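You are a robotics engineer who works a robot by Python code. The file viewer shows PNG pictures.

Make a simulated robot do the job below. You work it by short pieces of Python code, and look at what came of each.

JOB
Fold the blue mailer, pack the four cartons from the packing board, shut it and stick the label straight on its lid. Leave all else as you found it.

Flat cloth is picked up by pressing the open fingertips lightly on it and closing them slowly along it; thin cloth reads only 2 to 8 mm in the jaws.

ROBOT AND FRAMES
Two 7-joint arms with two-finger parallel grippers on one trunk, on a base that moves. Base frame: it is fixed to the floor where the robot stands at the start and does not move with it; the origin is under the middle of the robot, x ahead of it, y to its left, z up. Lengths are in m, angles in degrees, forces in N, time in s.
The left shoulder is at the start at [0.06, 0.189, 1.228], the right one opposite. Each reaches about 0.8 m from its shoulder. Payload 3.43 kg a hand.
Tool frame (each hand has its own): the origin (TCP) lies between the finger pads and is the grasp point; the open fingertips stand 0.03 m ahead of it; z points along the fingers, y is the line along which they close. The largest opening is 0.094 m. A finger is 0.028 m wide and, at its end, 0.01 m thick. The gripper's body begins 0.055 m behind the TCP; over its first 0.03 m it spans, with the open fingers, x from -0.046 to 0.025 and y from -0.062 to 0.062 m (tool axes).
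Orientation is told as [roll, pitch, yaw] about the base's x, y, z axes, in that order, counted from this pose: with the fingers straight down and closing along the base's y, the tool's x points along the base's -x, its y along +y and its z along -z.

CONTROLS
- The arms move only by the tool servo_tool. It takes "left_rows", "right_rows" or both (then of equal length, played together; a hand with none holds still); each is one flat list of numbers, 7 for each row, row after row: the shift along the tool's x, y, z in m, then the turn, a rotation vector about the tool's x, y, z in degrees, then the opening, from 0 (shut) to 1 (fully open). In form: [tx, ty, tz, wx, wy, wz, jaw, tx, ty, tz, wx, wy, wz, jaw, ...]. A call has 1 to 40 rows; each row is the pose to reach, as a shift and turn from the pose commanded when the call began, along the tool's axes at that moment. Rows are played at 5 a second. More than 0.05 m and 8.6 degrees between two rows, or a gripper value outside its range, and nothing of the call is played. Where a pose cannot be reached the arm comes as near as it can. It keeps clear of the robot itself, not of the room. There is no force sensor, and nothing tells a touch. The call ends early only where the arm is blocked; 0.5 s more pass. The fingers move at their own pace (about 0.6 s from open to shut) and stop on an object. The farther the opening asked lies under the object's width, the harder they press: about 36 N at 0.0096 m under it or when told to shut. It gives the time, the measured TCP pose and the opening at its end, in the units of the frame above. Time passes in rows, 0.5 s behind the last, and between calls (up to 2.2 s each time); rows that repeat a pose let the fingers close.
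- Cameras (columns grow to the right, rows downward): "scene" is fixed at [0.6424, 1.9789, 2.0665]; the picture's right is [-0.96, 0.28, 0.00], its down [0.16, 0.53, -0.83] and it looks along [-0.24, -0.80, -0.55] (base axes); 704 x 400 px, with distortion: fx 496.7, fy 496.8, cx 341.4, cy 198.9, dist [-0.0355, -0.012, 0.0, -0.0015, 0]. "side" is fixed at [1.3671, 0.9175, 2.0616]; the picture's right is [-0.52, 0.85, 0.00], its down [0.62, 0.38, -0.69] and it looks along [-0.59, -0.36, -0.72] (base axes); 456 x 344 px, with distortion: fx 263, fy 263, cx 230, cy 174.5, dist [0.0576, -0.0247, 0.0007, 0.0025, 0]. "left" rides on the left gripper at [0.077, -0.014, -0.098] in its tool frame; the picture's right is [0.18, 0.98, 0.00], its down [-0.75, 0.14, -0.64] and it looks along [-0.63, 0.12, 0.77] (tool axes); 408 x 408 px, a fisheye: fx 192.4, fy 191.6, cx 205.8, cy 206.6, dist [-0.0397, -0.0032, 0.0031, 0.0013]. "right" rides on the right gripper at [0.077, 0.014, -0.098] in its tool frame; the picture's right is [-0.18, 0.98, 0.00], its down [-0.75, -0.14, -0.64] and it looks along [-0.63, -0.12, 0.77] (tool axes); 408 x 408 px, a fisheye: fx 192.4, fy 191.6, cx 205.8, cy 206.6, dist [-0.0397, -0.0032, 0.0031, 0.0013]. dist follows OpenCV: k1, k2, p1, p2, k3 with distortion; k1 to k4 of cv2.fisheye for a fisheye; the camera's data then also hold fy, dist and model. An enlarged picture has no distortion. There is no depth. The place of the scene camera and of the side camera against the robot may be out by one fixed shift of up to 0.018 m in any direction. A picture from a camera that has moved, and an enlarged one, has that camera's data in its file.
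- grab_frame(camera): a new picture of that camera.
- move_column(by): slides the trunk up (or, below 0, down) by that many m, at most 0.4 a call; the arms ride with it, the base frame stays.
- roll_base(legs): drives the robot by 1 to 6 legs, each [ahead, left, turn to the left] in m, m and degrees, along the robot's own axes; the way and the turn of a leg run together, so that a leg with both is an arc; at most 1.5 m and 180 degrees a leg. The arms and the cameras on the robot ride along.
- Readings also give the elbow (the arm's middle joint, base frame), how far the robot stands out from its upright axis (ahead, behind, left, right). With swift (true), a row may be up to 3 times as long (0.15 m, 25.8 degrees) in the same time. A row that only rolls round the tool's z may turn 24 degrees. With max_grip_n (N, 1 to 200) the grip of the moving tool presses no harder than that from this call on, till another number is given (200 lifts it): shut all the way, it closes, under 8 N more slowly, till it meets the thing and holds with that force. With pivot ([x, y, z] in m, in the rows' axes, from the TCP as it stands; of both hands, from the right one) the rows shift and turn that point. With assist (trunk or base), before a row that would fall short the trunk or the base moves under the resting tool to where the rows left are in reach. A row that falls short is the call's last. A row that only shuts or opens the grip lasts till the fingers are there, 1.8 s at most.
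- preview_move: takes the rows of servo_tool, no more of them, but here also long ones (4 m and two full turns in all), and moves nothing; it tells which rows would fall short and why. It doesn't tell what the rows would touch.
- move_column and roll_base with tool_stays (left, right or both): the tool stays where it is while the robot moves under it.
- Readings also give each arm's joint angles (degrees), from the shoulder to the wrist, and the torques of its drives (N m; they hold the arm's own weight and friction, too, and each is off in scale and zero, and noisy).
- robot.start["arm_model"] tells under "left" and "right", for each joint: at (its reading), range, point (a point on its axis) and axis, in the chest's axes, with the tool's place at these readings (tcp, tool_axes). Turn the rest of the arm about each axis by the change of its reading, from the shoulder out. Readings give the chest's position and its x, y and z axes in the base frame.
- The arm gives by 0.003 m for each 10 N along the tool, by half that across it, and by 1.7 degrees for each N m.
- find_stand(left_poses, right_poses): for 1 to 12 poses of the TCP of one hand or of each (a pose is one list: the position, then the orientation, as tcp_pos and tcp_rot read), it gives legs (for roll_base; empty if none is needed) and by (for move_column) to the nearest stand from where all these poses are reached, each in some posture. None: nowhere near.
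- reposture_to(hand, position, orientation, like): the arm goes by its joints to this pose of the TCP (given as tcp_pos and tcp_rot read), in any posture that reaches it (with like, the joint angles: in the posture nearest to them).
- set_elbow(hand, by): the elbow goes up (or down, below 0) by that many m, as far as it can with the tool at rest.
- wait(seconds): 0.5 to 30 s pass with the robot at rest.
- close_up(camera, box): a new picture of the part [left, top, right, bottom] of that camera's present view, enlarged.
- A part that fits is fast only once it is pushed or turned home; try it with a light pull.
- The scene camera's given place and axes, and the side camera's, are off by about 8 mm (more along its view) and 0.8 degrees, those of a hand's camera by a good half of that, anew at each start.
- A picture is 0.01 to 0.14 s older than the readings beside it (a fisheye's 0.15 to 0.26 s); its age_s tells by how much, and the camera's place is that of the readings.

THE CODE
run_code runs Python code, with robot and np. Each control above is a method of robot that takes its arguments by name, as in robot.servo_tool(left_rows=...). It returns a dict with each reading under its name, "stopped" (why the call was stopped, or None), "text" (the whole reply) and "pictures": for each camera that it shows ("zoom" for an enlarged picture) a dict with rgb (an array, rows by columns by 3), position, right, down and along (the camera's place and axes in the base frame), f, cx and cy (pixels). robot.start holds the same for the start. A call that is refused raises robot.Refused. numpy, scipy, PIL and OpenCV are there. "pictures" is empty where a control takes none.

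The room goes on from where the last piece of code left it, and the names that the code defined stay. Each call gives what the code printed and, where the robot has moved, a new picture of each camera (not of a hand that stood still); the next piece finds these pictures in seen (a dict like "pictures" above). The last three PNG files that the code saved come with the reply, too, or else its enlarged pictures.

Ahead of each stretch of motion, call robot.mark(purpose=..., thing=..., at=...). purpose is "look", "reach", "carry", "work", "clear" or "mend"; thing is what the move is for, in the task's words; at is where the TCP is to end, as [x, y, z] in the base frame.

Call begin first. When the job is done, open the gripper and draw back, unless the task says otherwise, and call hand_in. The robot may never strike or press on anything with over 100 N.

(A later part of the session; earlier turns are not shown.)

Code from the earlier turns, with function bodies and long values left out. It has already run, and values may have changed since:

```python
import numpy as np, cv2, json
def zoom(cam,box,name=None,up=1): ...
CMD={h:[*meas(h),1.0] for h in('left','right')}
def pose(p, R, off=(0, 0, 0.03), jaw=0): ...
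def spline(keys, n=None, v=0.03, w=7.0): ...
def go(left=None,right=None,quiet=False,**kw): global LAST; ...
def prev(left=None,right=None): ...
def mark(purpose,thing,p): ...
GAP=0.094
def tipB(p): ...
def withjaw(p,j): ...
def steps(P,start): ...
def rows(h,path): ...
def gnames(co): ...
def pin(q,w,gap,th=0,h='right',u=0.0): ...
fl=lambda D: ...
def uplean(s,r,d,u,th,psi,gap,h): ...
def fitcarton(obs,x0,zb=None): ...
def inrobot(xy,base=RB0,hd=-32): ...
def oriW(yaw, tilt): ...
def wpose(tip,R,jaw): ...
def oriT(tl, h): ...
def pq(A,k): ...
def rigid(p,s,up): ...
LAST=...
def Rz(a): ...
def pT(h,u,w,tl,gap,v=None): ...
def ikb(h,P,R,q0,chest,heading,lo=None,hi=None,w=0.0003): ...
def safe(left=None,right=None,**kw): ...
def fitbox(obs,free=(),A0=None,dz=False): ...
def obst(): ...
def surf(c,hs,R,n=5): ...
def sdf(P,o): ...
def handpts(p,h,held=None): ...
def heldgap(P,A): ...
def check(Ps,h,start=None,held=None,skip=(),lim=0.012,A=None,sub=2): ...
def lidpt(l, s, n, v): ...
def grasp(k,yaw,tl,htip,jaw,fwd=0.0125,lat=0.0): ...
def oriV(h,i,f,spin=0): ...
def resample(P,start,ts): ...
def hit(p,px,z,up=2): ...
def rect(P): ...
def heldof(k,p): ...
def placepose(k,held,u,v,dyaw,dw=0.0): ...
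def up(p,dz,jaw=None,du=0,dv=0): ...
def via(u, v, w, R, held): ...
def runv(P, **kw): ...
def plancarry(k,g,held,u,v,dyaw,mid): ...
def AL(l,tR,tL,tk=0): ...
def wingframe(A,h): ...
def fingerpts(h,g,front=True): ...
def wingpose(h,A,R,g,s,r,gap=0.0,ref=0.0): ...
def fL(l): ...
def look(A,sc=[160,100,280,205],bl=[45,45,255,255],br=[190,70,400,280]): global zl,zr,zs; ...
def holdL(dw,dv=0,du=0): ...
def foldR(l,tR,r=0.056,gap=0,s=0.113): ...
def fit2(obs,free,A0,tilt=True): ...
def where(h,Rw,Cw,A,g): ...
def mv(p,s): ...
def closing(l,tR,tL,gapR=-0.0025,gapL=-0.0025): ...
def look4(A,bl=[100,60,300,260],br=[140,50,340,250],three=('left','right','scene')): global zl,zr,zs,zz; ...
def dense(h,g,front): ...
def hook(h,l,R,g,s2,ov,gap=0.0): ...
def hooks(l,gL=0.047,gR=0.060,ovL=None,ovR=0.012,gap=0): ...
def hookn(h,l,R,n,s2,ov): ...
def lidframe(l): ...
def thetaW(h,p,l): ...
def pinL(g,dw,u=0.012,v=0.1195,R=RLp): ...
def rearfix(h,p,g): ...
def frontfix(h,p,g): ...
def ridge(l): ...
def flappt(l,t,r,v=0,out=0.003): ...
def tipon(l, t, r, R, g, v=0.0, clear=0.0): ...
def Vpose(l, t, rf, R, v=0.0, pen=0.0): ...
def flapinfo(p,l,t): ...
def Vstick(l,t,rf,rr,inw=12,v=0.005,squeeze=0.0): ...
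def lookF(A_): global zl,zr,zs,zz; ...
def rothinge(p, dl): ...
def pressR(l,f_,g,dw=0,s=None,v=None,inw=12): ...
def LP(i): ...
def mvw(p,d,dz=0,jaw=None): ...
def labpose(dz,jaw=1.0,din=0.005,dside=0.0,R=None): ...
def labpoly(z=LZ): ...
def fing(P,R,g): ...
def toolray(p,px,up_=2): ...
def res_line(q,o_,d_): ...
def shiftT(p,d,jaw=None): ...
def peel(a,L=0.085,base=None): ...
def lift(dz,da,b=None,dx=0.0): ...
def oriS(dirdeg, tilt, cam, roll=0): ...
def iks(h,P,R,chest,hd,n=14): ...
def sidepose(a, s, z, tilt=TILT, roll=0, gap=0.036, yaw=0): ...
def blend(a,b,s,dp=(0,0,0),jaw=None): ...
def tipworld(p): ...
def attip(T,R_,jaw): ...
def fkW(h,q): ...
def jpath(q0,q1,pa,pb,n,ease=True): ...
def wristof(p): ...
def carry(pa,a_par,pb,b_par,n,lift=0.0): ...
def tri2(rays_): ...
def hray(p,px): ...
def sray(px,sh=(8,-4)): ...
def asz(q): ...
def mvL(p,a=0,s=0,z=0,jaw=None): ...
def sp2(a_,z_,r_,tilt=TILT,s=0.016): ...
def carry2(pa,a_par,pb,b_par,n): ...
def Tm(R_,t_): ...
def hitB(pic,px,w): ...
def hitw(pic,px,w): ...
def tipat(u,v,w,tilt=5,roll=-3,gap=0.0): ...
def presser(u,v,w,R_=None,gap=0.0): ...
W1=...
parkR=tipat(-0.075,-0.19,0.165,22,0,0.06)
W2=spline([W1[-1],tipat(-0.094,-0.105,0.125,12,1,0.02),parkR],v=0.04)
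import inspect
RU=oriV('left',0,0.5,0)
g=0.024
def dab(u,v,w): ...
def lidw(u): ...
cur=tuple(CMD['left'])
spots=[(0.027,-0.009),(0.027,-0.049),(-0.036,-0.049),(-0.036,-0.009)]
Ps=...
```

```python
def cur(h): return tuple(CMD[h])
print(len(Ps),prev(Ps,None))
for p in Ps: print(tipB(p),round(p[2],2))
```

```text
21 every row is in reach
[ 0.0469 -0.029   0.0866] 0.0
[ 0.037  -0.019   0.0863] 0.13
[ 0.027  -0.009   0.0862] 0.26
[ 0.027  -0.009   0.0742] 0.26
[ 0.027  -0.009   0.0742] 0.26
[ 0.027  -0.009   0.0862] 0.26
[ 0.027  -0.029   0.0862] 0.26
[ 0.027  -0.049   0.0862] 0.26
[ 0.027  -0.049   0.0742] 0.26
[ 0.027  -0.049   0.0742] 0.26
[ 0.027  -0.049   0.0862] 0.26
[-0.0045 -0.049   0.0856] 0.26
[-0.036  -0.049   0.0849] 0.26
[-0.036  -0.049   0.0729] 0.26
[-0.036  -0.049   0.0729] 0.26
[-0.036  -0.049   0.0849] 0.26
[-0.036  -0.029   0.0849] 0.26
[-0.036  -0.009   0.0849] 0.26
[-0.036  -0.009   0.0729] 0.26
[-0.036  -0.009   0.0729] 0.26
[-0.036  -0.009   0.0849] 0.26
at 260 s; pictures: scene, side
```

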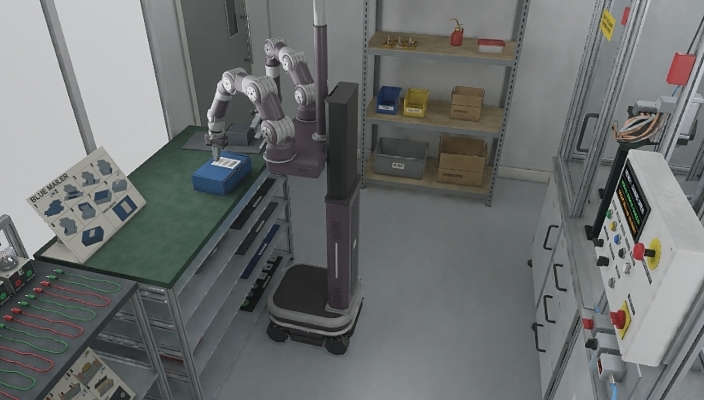

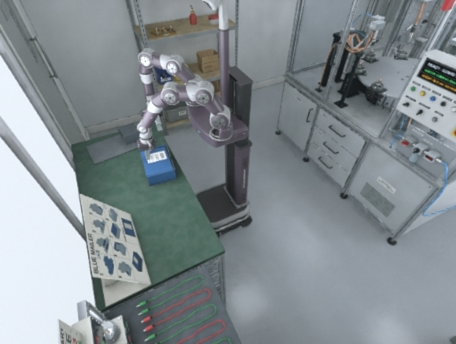

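```python
c0=cur('left')
u,v=spots[0]
Ps=[up(c0,0.010)]
Ps+=spline([Ps[-1],dab(u,v,lidw(u)+0.009)],n=2)
Ps+=[dab(u,v,lidw(u)+0.003),dab(u,v,lidw(u)-0.004)]
mark('work','label: press it down on the lid',Ps[-1])
r=safe(Ps,None)
zoom('scene',[190,136,260,196],'s2.png',1)
zoom('side',[124,132,188,192],'s1.png',1)
```

```text
left tip(B) [ 0.0264 -0.0102  0.0766] err mm [-0.5 -1.2  2.4] deg 0.1 gap 0.0242 q [-25.0, 30.9, 47.2, 66.2, -0.2, 35.3, -70.1] tq [1.29, -9.37, -6.3, -2.33, -0.02, -0.18, -0.31]
right tip(B) [-0.0778 -0.1904  0.1666] err mm [-2.9 -0.4  1.7] deg 0.2 gap 0.0605 q [37.2, 41.2, 27.1, 108.6, -123.1, -69.5, -87.4] tq [-0.46, -11.2, -6.33, -0.4, 0.07, -1.09, 0.04]
t 261.4 stopped None chest [0.2366, 0.1259, 1.2397] [0.2371, 0.1262, -31.9]
at 261 s; pictures: scene, left, side, s2.png, s1.png
```

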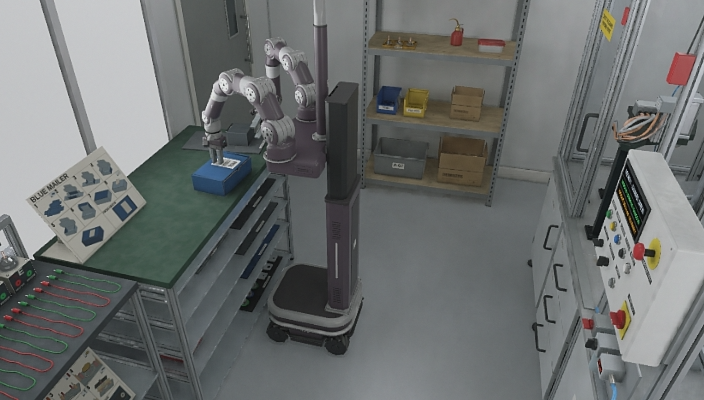

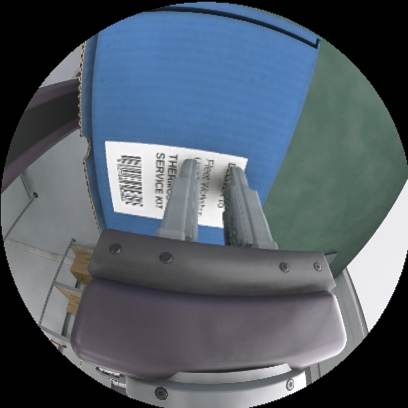

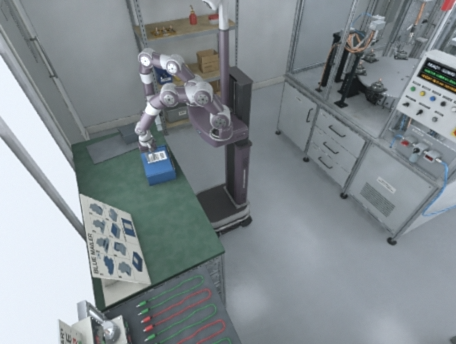

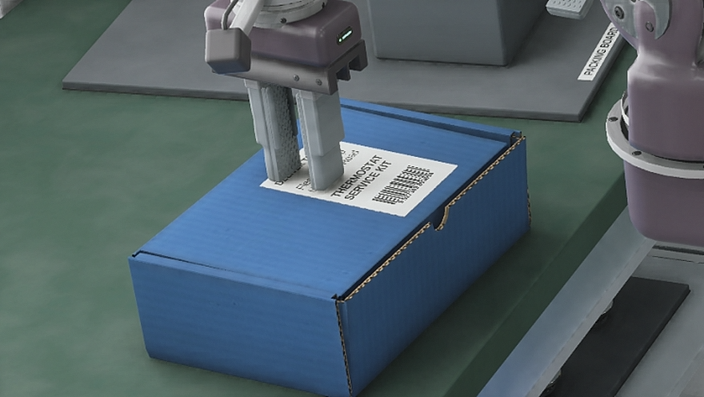

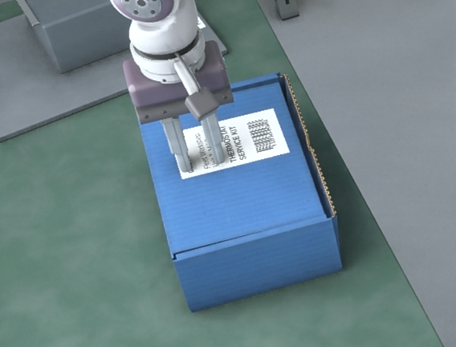

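```python
Ps=[up(cur('left'),0.008),up(cur('left'),0.014)]
for i in (1,2):
    u,v=spots[i]
    Ps+=spline([Ps[-1],dab(u,v,lidw(u)+0.010)],v=0.04)
    Ps+=[dab(u,v,lidw(u)+0.002),dab(u,v,lidw(u)-0.004)]
    if i==1: Ps+=[dab(u,v,lidw(u)-0.0043),dab(u,v,lidw(u)-0.0045),dab(u,v,lidw(u)+0.004),dab(u,v,lidw(u)+0.010)]
mark('work','label: press it down on the lid',Ps[-1])
r=safe(Ps,None)
zoom('scene',[190,136,260,196],'s2.png',1)
zoom('side',[124,132,188,192],'s1.png',1)
```

```text
left tip(B) [-0.0352 -0.0513  0.0752] err mm [ 0.8 -2.3  2.3] deg 0.1 gap 0.0245 q [-33.8, 23.3, 52.1, 75.1, -0.5, 28.9, -60.9] tq [-0.46, -8.71, -6.24, -1.38, 0.19, 0.3, -0.2]
right tip(B) [-0.0765 -0.1906  0.1645] err mm [-1.5 -0.6 -0.4] deg 0.2 gap 0.0605 q [37.2, 41.1, 27.1, 108.6, -123.0, -69.5, -87.3] tq [0.04, -11.64, -6.29, -0.15, 0.0, -1.07, 0.05]
t 264.5 stopped None chest [0.2376, 0.1266, 1.2388] [0.2372, 0.1262, -31.9]
at 265 s; pictures: scene, left, side, s2.png, s1.png
```

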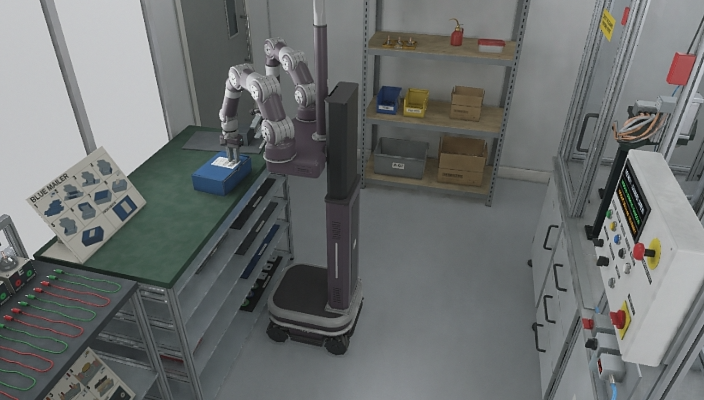

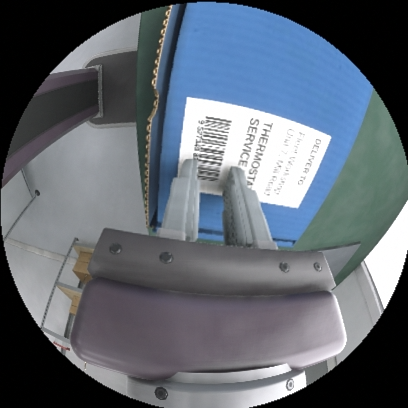

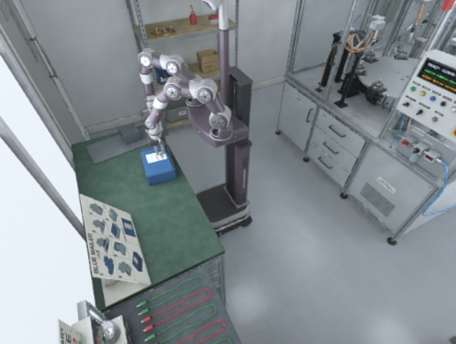

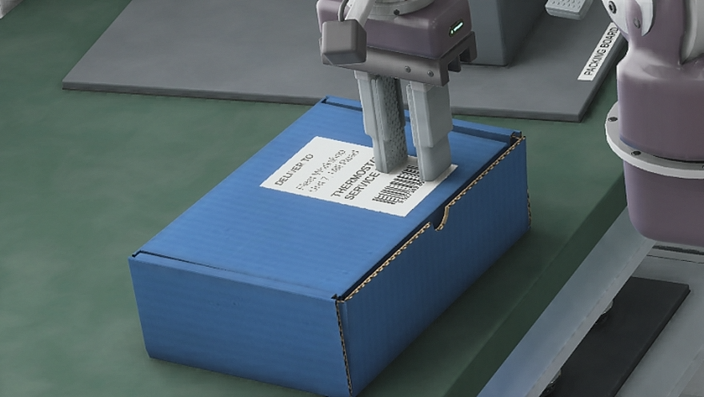

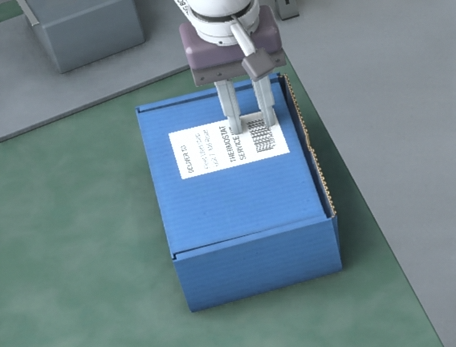

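```python
Ps=[up(cur('left'),0.008),up(cur('left'),0.014)]
u,v=spots[3]
Ps+=spline([Ps[-1],dab(u,v,lidw(u)+0.010)],v=0.04)
Ps+=[dab(u,v,lidw(u)+0.002),dab(u,v,lidw(u)-0.0043)]
end=pose((-0.03,0.21,0.19),oriV('left',22,8,0),jaw=1.0)
Qs=spline([Ps[-1],up(Ps[-1],0.025),withjaw(up(Ps[-1],0.07,dv=0.05),0.6),end],v=0.035)
print(prev(Ps+Qs,None)); print(check(Qs[2:],'left',skip=('red','yellow','black','green')))
mark('work','label: press it down on the lid',Ps[-1])
r=safe(Ps,None)
zoom('scene',[190,136,260,196],'s2.png',1)
```

```text
every row is in reach
{}
left tip(B) [-0.0361 -0.0117  0.0749] err mm [-0.1 -2.7  2.3] deg 0.1 gap 0.0244 q [-28.3, 20.4, 53.8, 78.8, -0.2, 26.5, -66.7] tq [1.08, -8.06, -6.24, -1.76, -0.15, -0.12, -0.25]
right tip(B) [-0.0769 -0.1908  0.1647] err mm [-1.9 -0.8 -0.3] deg 0.3 gap 0.0605 q [37.2, 41.2, 27.1, 108.6, -123.0, -69.5, -87.3] tq [-0.41, -11.08, -6.28, -0.34, 0.07, -1.08, 0.04]
t 266.1 stopped None chest [0.2387, 0.1271, 1.2403] [0.2371, 0.1262, -31.9]
at 266 s; pictures: scene, left, side, s2.png
```

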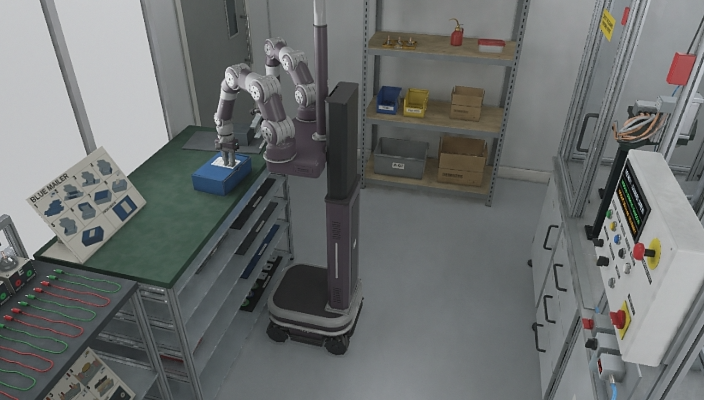

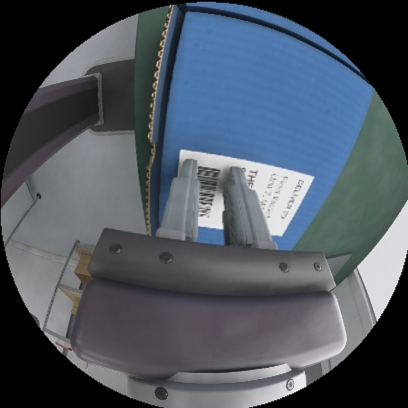

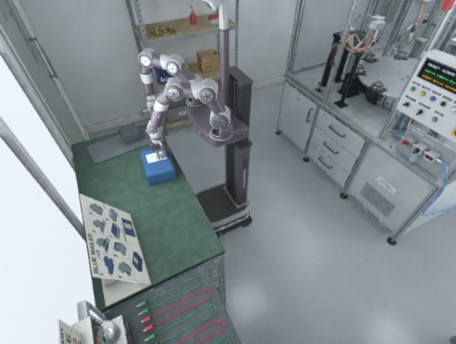

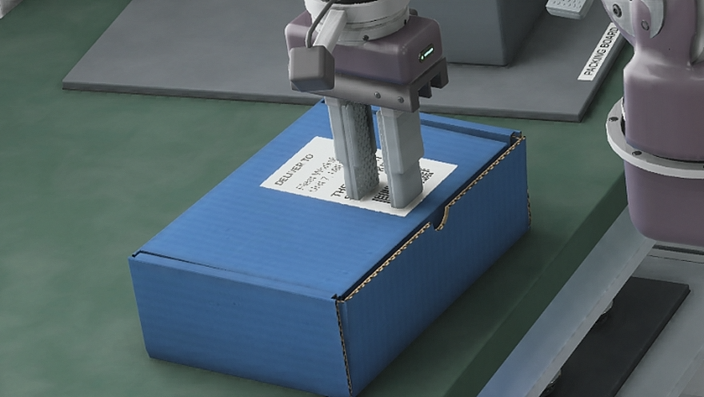

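```python
Qs=spline([cur('left'),up(cur('left'),0.025),withjaw(up(cur('left'),0.07,dv=0.05),0.6),end],v=0.035)
Rs=spline([cur('right'),withjaw(up(cur('right'),0.02,dv=-0.02),1.0)],n=len(Qs))
print(prev(Qs,Rs))
mark('clear','blue mailer: hands off',Qs[-1])
r=safe(Qs,Rs)
zoom('scene',[190,136,260,196],'s2.png',1)
zoom('side',[124,132,188,192],'s1.png',2)
```

```text
every row is in reach
left tip(B) [-0.0283  0.2094  0.1891] err mm [ 1.7 -0.6 -0.8] deg 0.1 gap 0.0927 q [21.8, 1.1, 57.0, 81.8, 31.9, 48.1, -141.8] tq [0.09, -8.42, -8.17, -3.52, 0.51, 0.19, -0.25]
right tip(B) [-0.0748 -0.211   0.1847] err mm [ 0.2 -1.  -0.4] deg 0.2 gap 0.0941 q [40.3, 41.0, 22.1, 110.0, -127.0, -72.2, -84.3] tq [0.13, -11.86, -6.3, -0.34, 0.06, -1.04, -0.02]
t 269.1 stopped None chest [0.2381, 0.1265, 1.2408] [0.2371, 0.1262, -31.9]
at 269 s; pictures: scene, right, left, side, s2.png, s1.png
```

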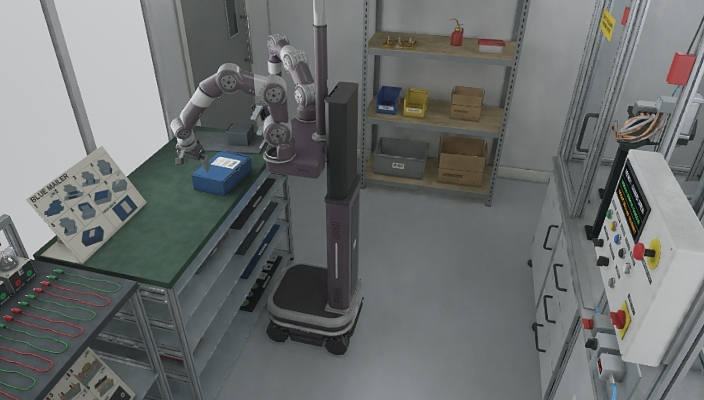

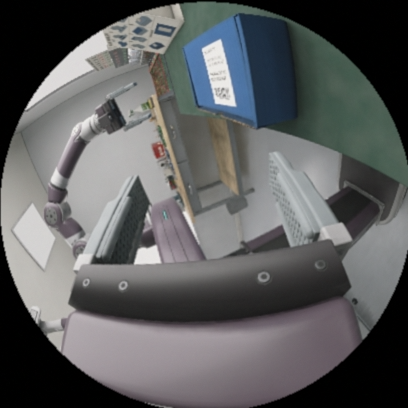

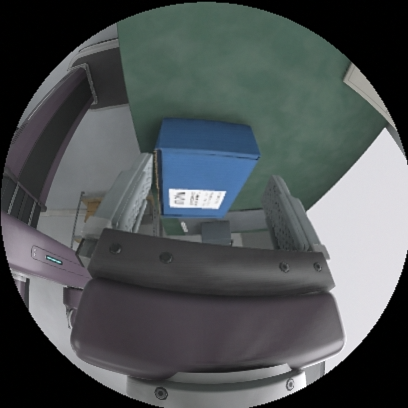

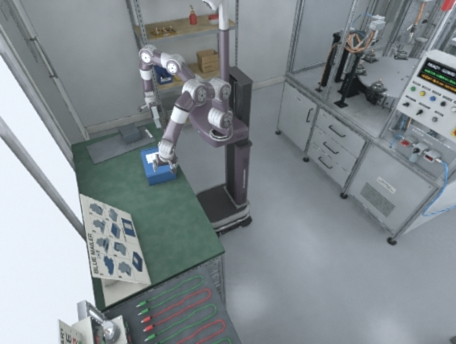

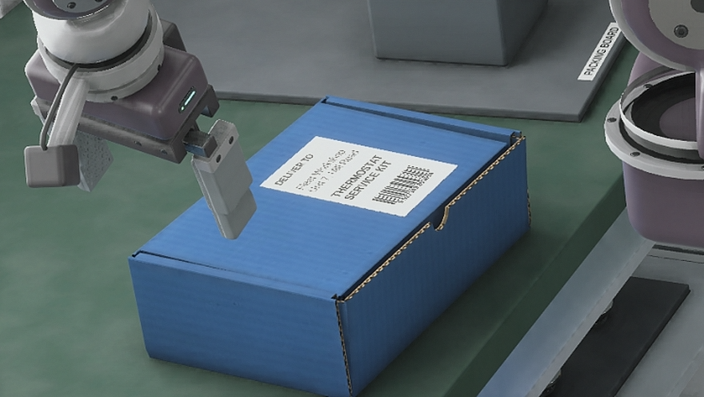

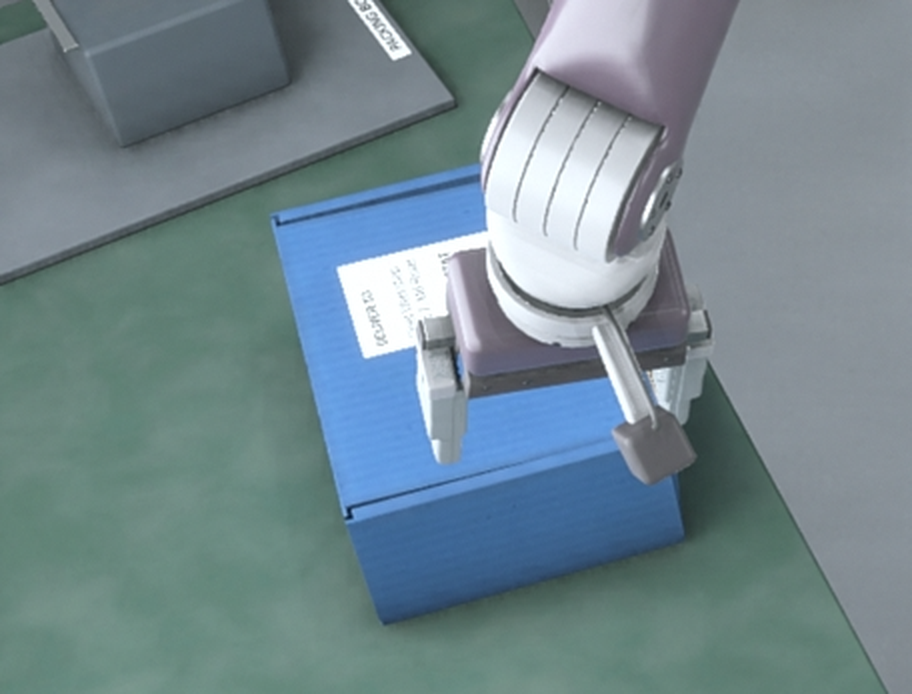

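```python
zoom('right',[170,5,310,140],'r.png',2)
zoom('left',[140,110,270,235],'l.png',2)
zoom('scene',[20,110,290,290],'b.png',1.5)
```

```text
at 269 s; pictures: r.png, l.png, b.png
```

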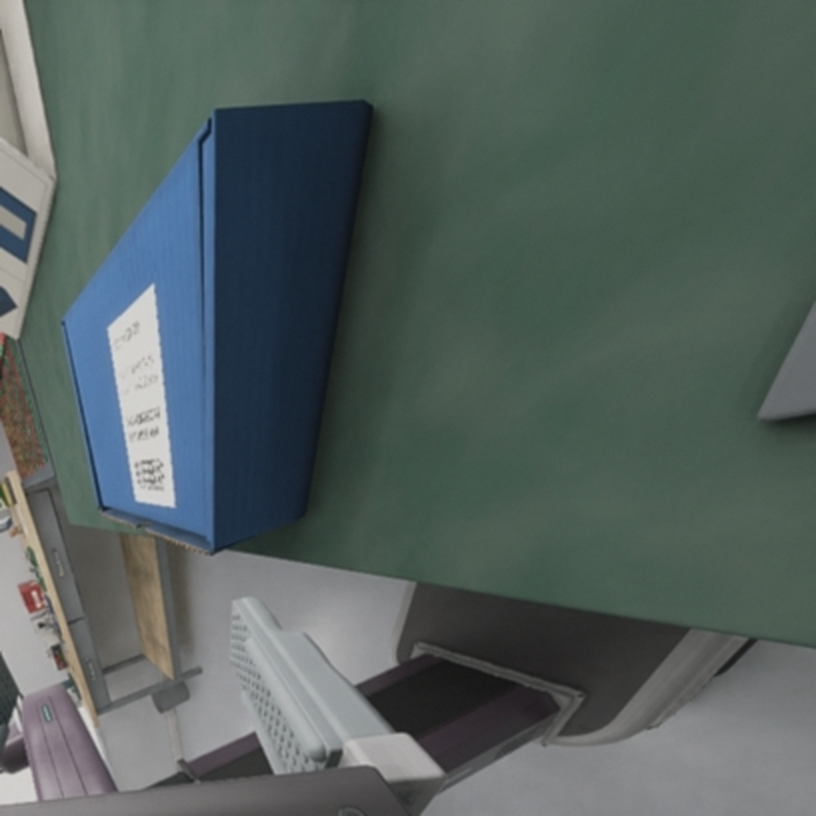

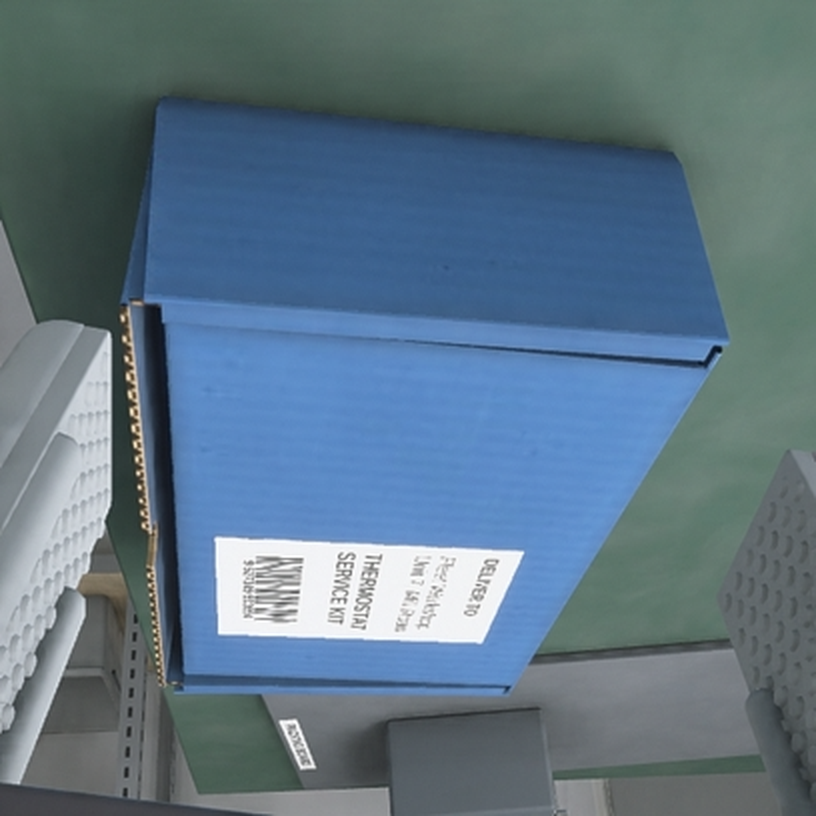

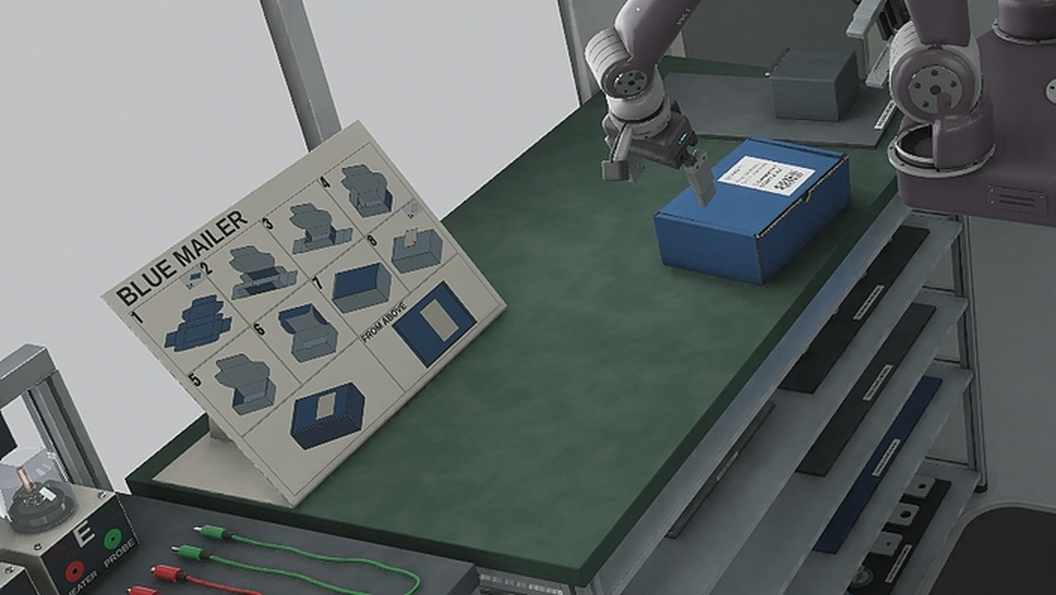

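```python
p=zoom('left',[140,110,270,235])
pts={'lab_nl':(215,537),'lab_fl':(523,551),'lab_fr':(484,643),'lab_nr':(218,633),'lid_nl':(163,322),'lid_fl':(716,368),'lid_fr':(508,687),'lid_nr':(183,675)}
Q={k:np.array(hitw(p,(x/2,y/2),0.077)) for k,(x,y) in pts.items()}
for k in Q: print(k,np.round(Q[k],4))
def a_(a,b): d=Q[b]-Q[a]; return round(np.degrees(np.arctan2(d[1],d[0])),1)
print('label long',a_('lab_nl','lab_fl'),a_('lab_nr','lab_fr'),'lid sides',a_('lid_nl','lid_fl'),a_('lid_nr','lid_fr'))
print('label short',a_('lab_nr','lab_nl'),a_('lab_fr','lab_fl'),'lid f/b',a_('lid_nr','lid_nl'),a_('lid_fr','lid_fl'))
print('offset',np.mean([Q[k] for k in Q if 'lab' in k],0)-np.mean([Q[k] for k in Q if 'lid' in k],0))
```

```text
lab_nl [-0.085   0.1364  0.077 ]
lab_fl [-0.0478  0.1382  0.077 ]
lab_fr [-0.0521  0.1218  0.077 ]
lab_nr [-0.086   0.1201  0.077 ]
lid_nl [-0.088   0.1668  0.077 ]
lid_fl [-0.0273  0.1679  0.077 ]
lid_fr [-0.0487  0.1139  0.077 ]
lid_nr [-0.0911  0.1119  0.077 ]
label long 2.8 2.9 lid sides 1.0 2.7
label short 86.5 75.3 lid f/b 86.8 68.4
offset [-0.004 -0.011  0.   ]
at 269 s; pictures: 820_zoom.png
```

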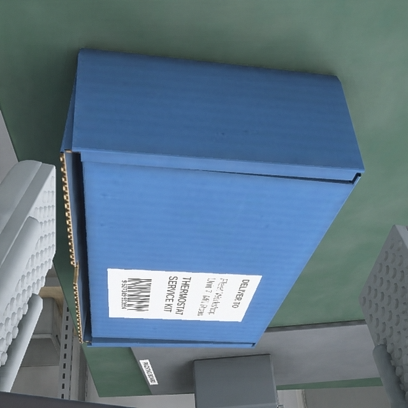

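```python
Q={k:np.array(hitw(p,(x,y),0.077)) for k,(x,y) in pts.items()}
for k in Q: print(k,np.round(Q[k],4))
print('label long',a_('lab_nl','lab_fl'),a_('lab_nr','lab_fr'),'lid sides',a_('lid_nl','lid_fl'),a_('lid_nr','lid_fr'))
print('label short',a_('lab_nr','lab_nl'),a_('lab_fr','lab_fl'),'lid f/b',a_('lid_nr','lid_nl'),a_('lid_fr','lid_fl'))
print('offset',np.mean([Q[k] for k in Q if 'lab' in k],0)-np.mean([Q[k] for k in Q if 'lid' in k],0))
```

```text
lab_nl [-0.0586  0.0164  0.077 ]
lab_fl [0.0541 0.014  0.077 ]
lab_fr [ 0.0573 -0.062   0.077 ]
lab_nr [-0.057  -0.0569  0.077 ]
lid_nl [-0.0724  0.1195  0.077 ]
lid_fl [0.0843 0.1168 0.077 ]
lid_fr [ 0.0802 -0.1081  0.077 ]
lid_nr [-0.0719 -0.0982  0.077 ]
label long -1.2 -2.6 lid sides -1.0 -3.7
label short 91.3 92.4 lid f/b 90.1 89.0
offset [-0.0061 -0.0296  0.    ]
at 269 s; pictures: none, as the robot has not moved
```

Request:
hand_in()

```text
Handed in.
```

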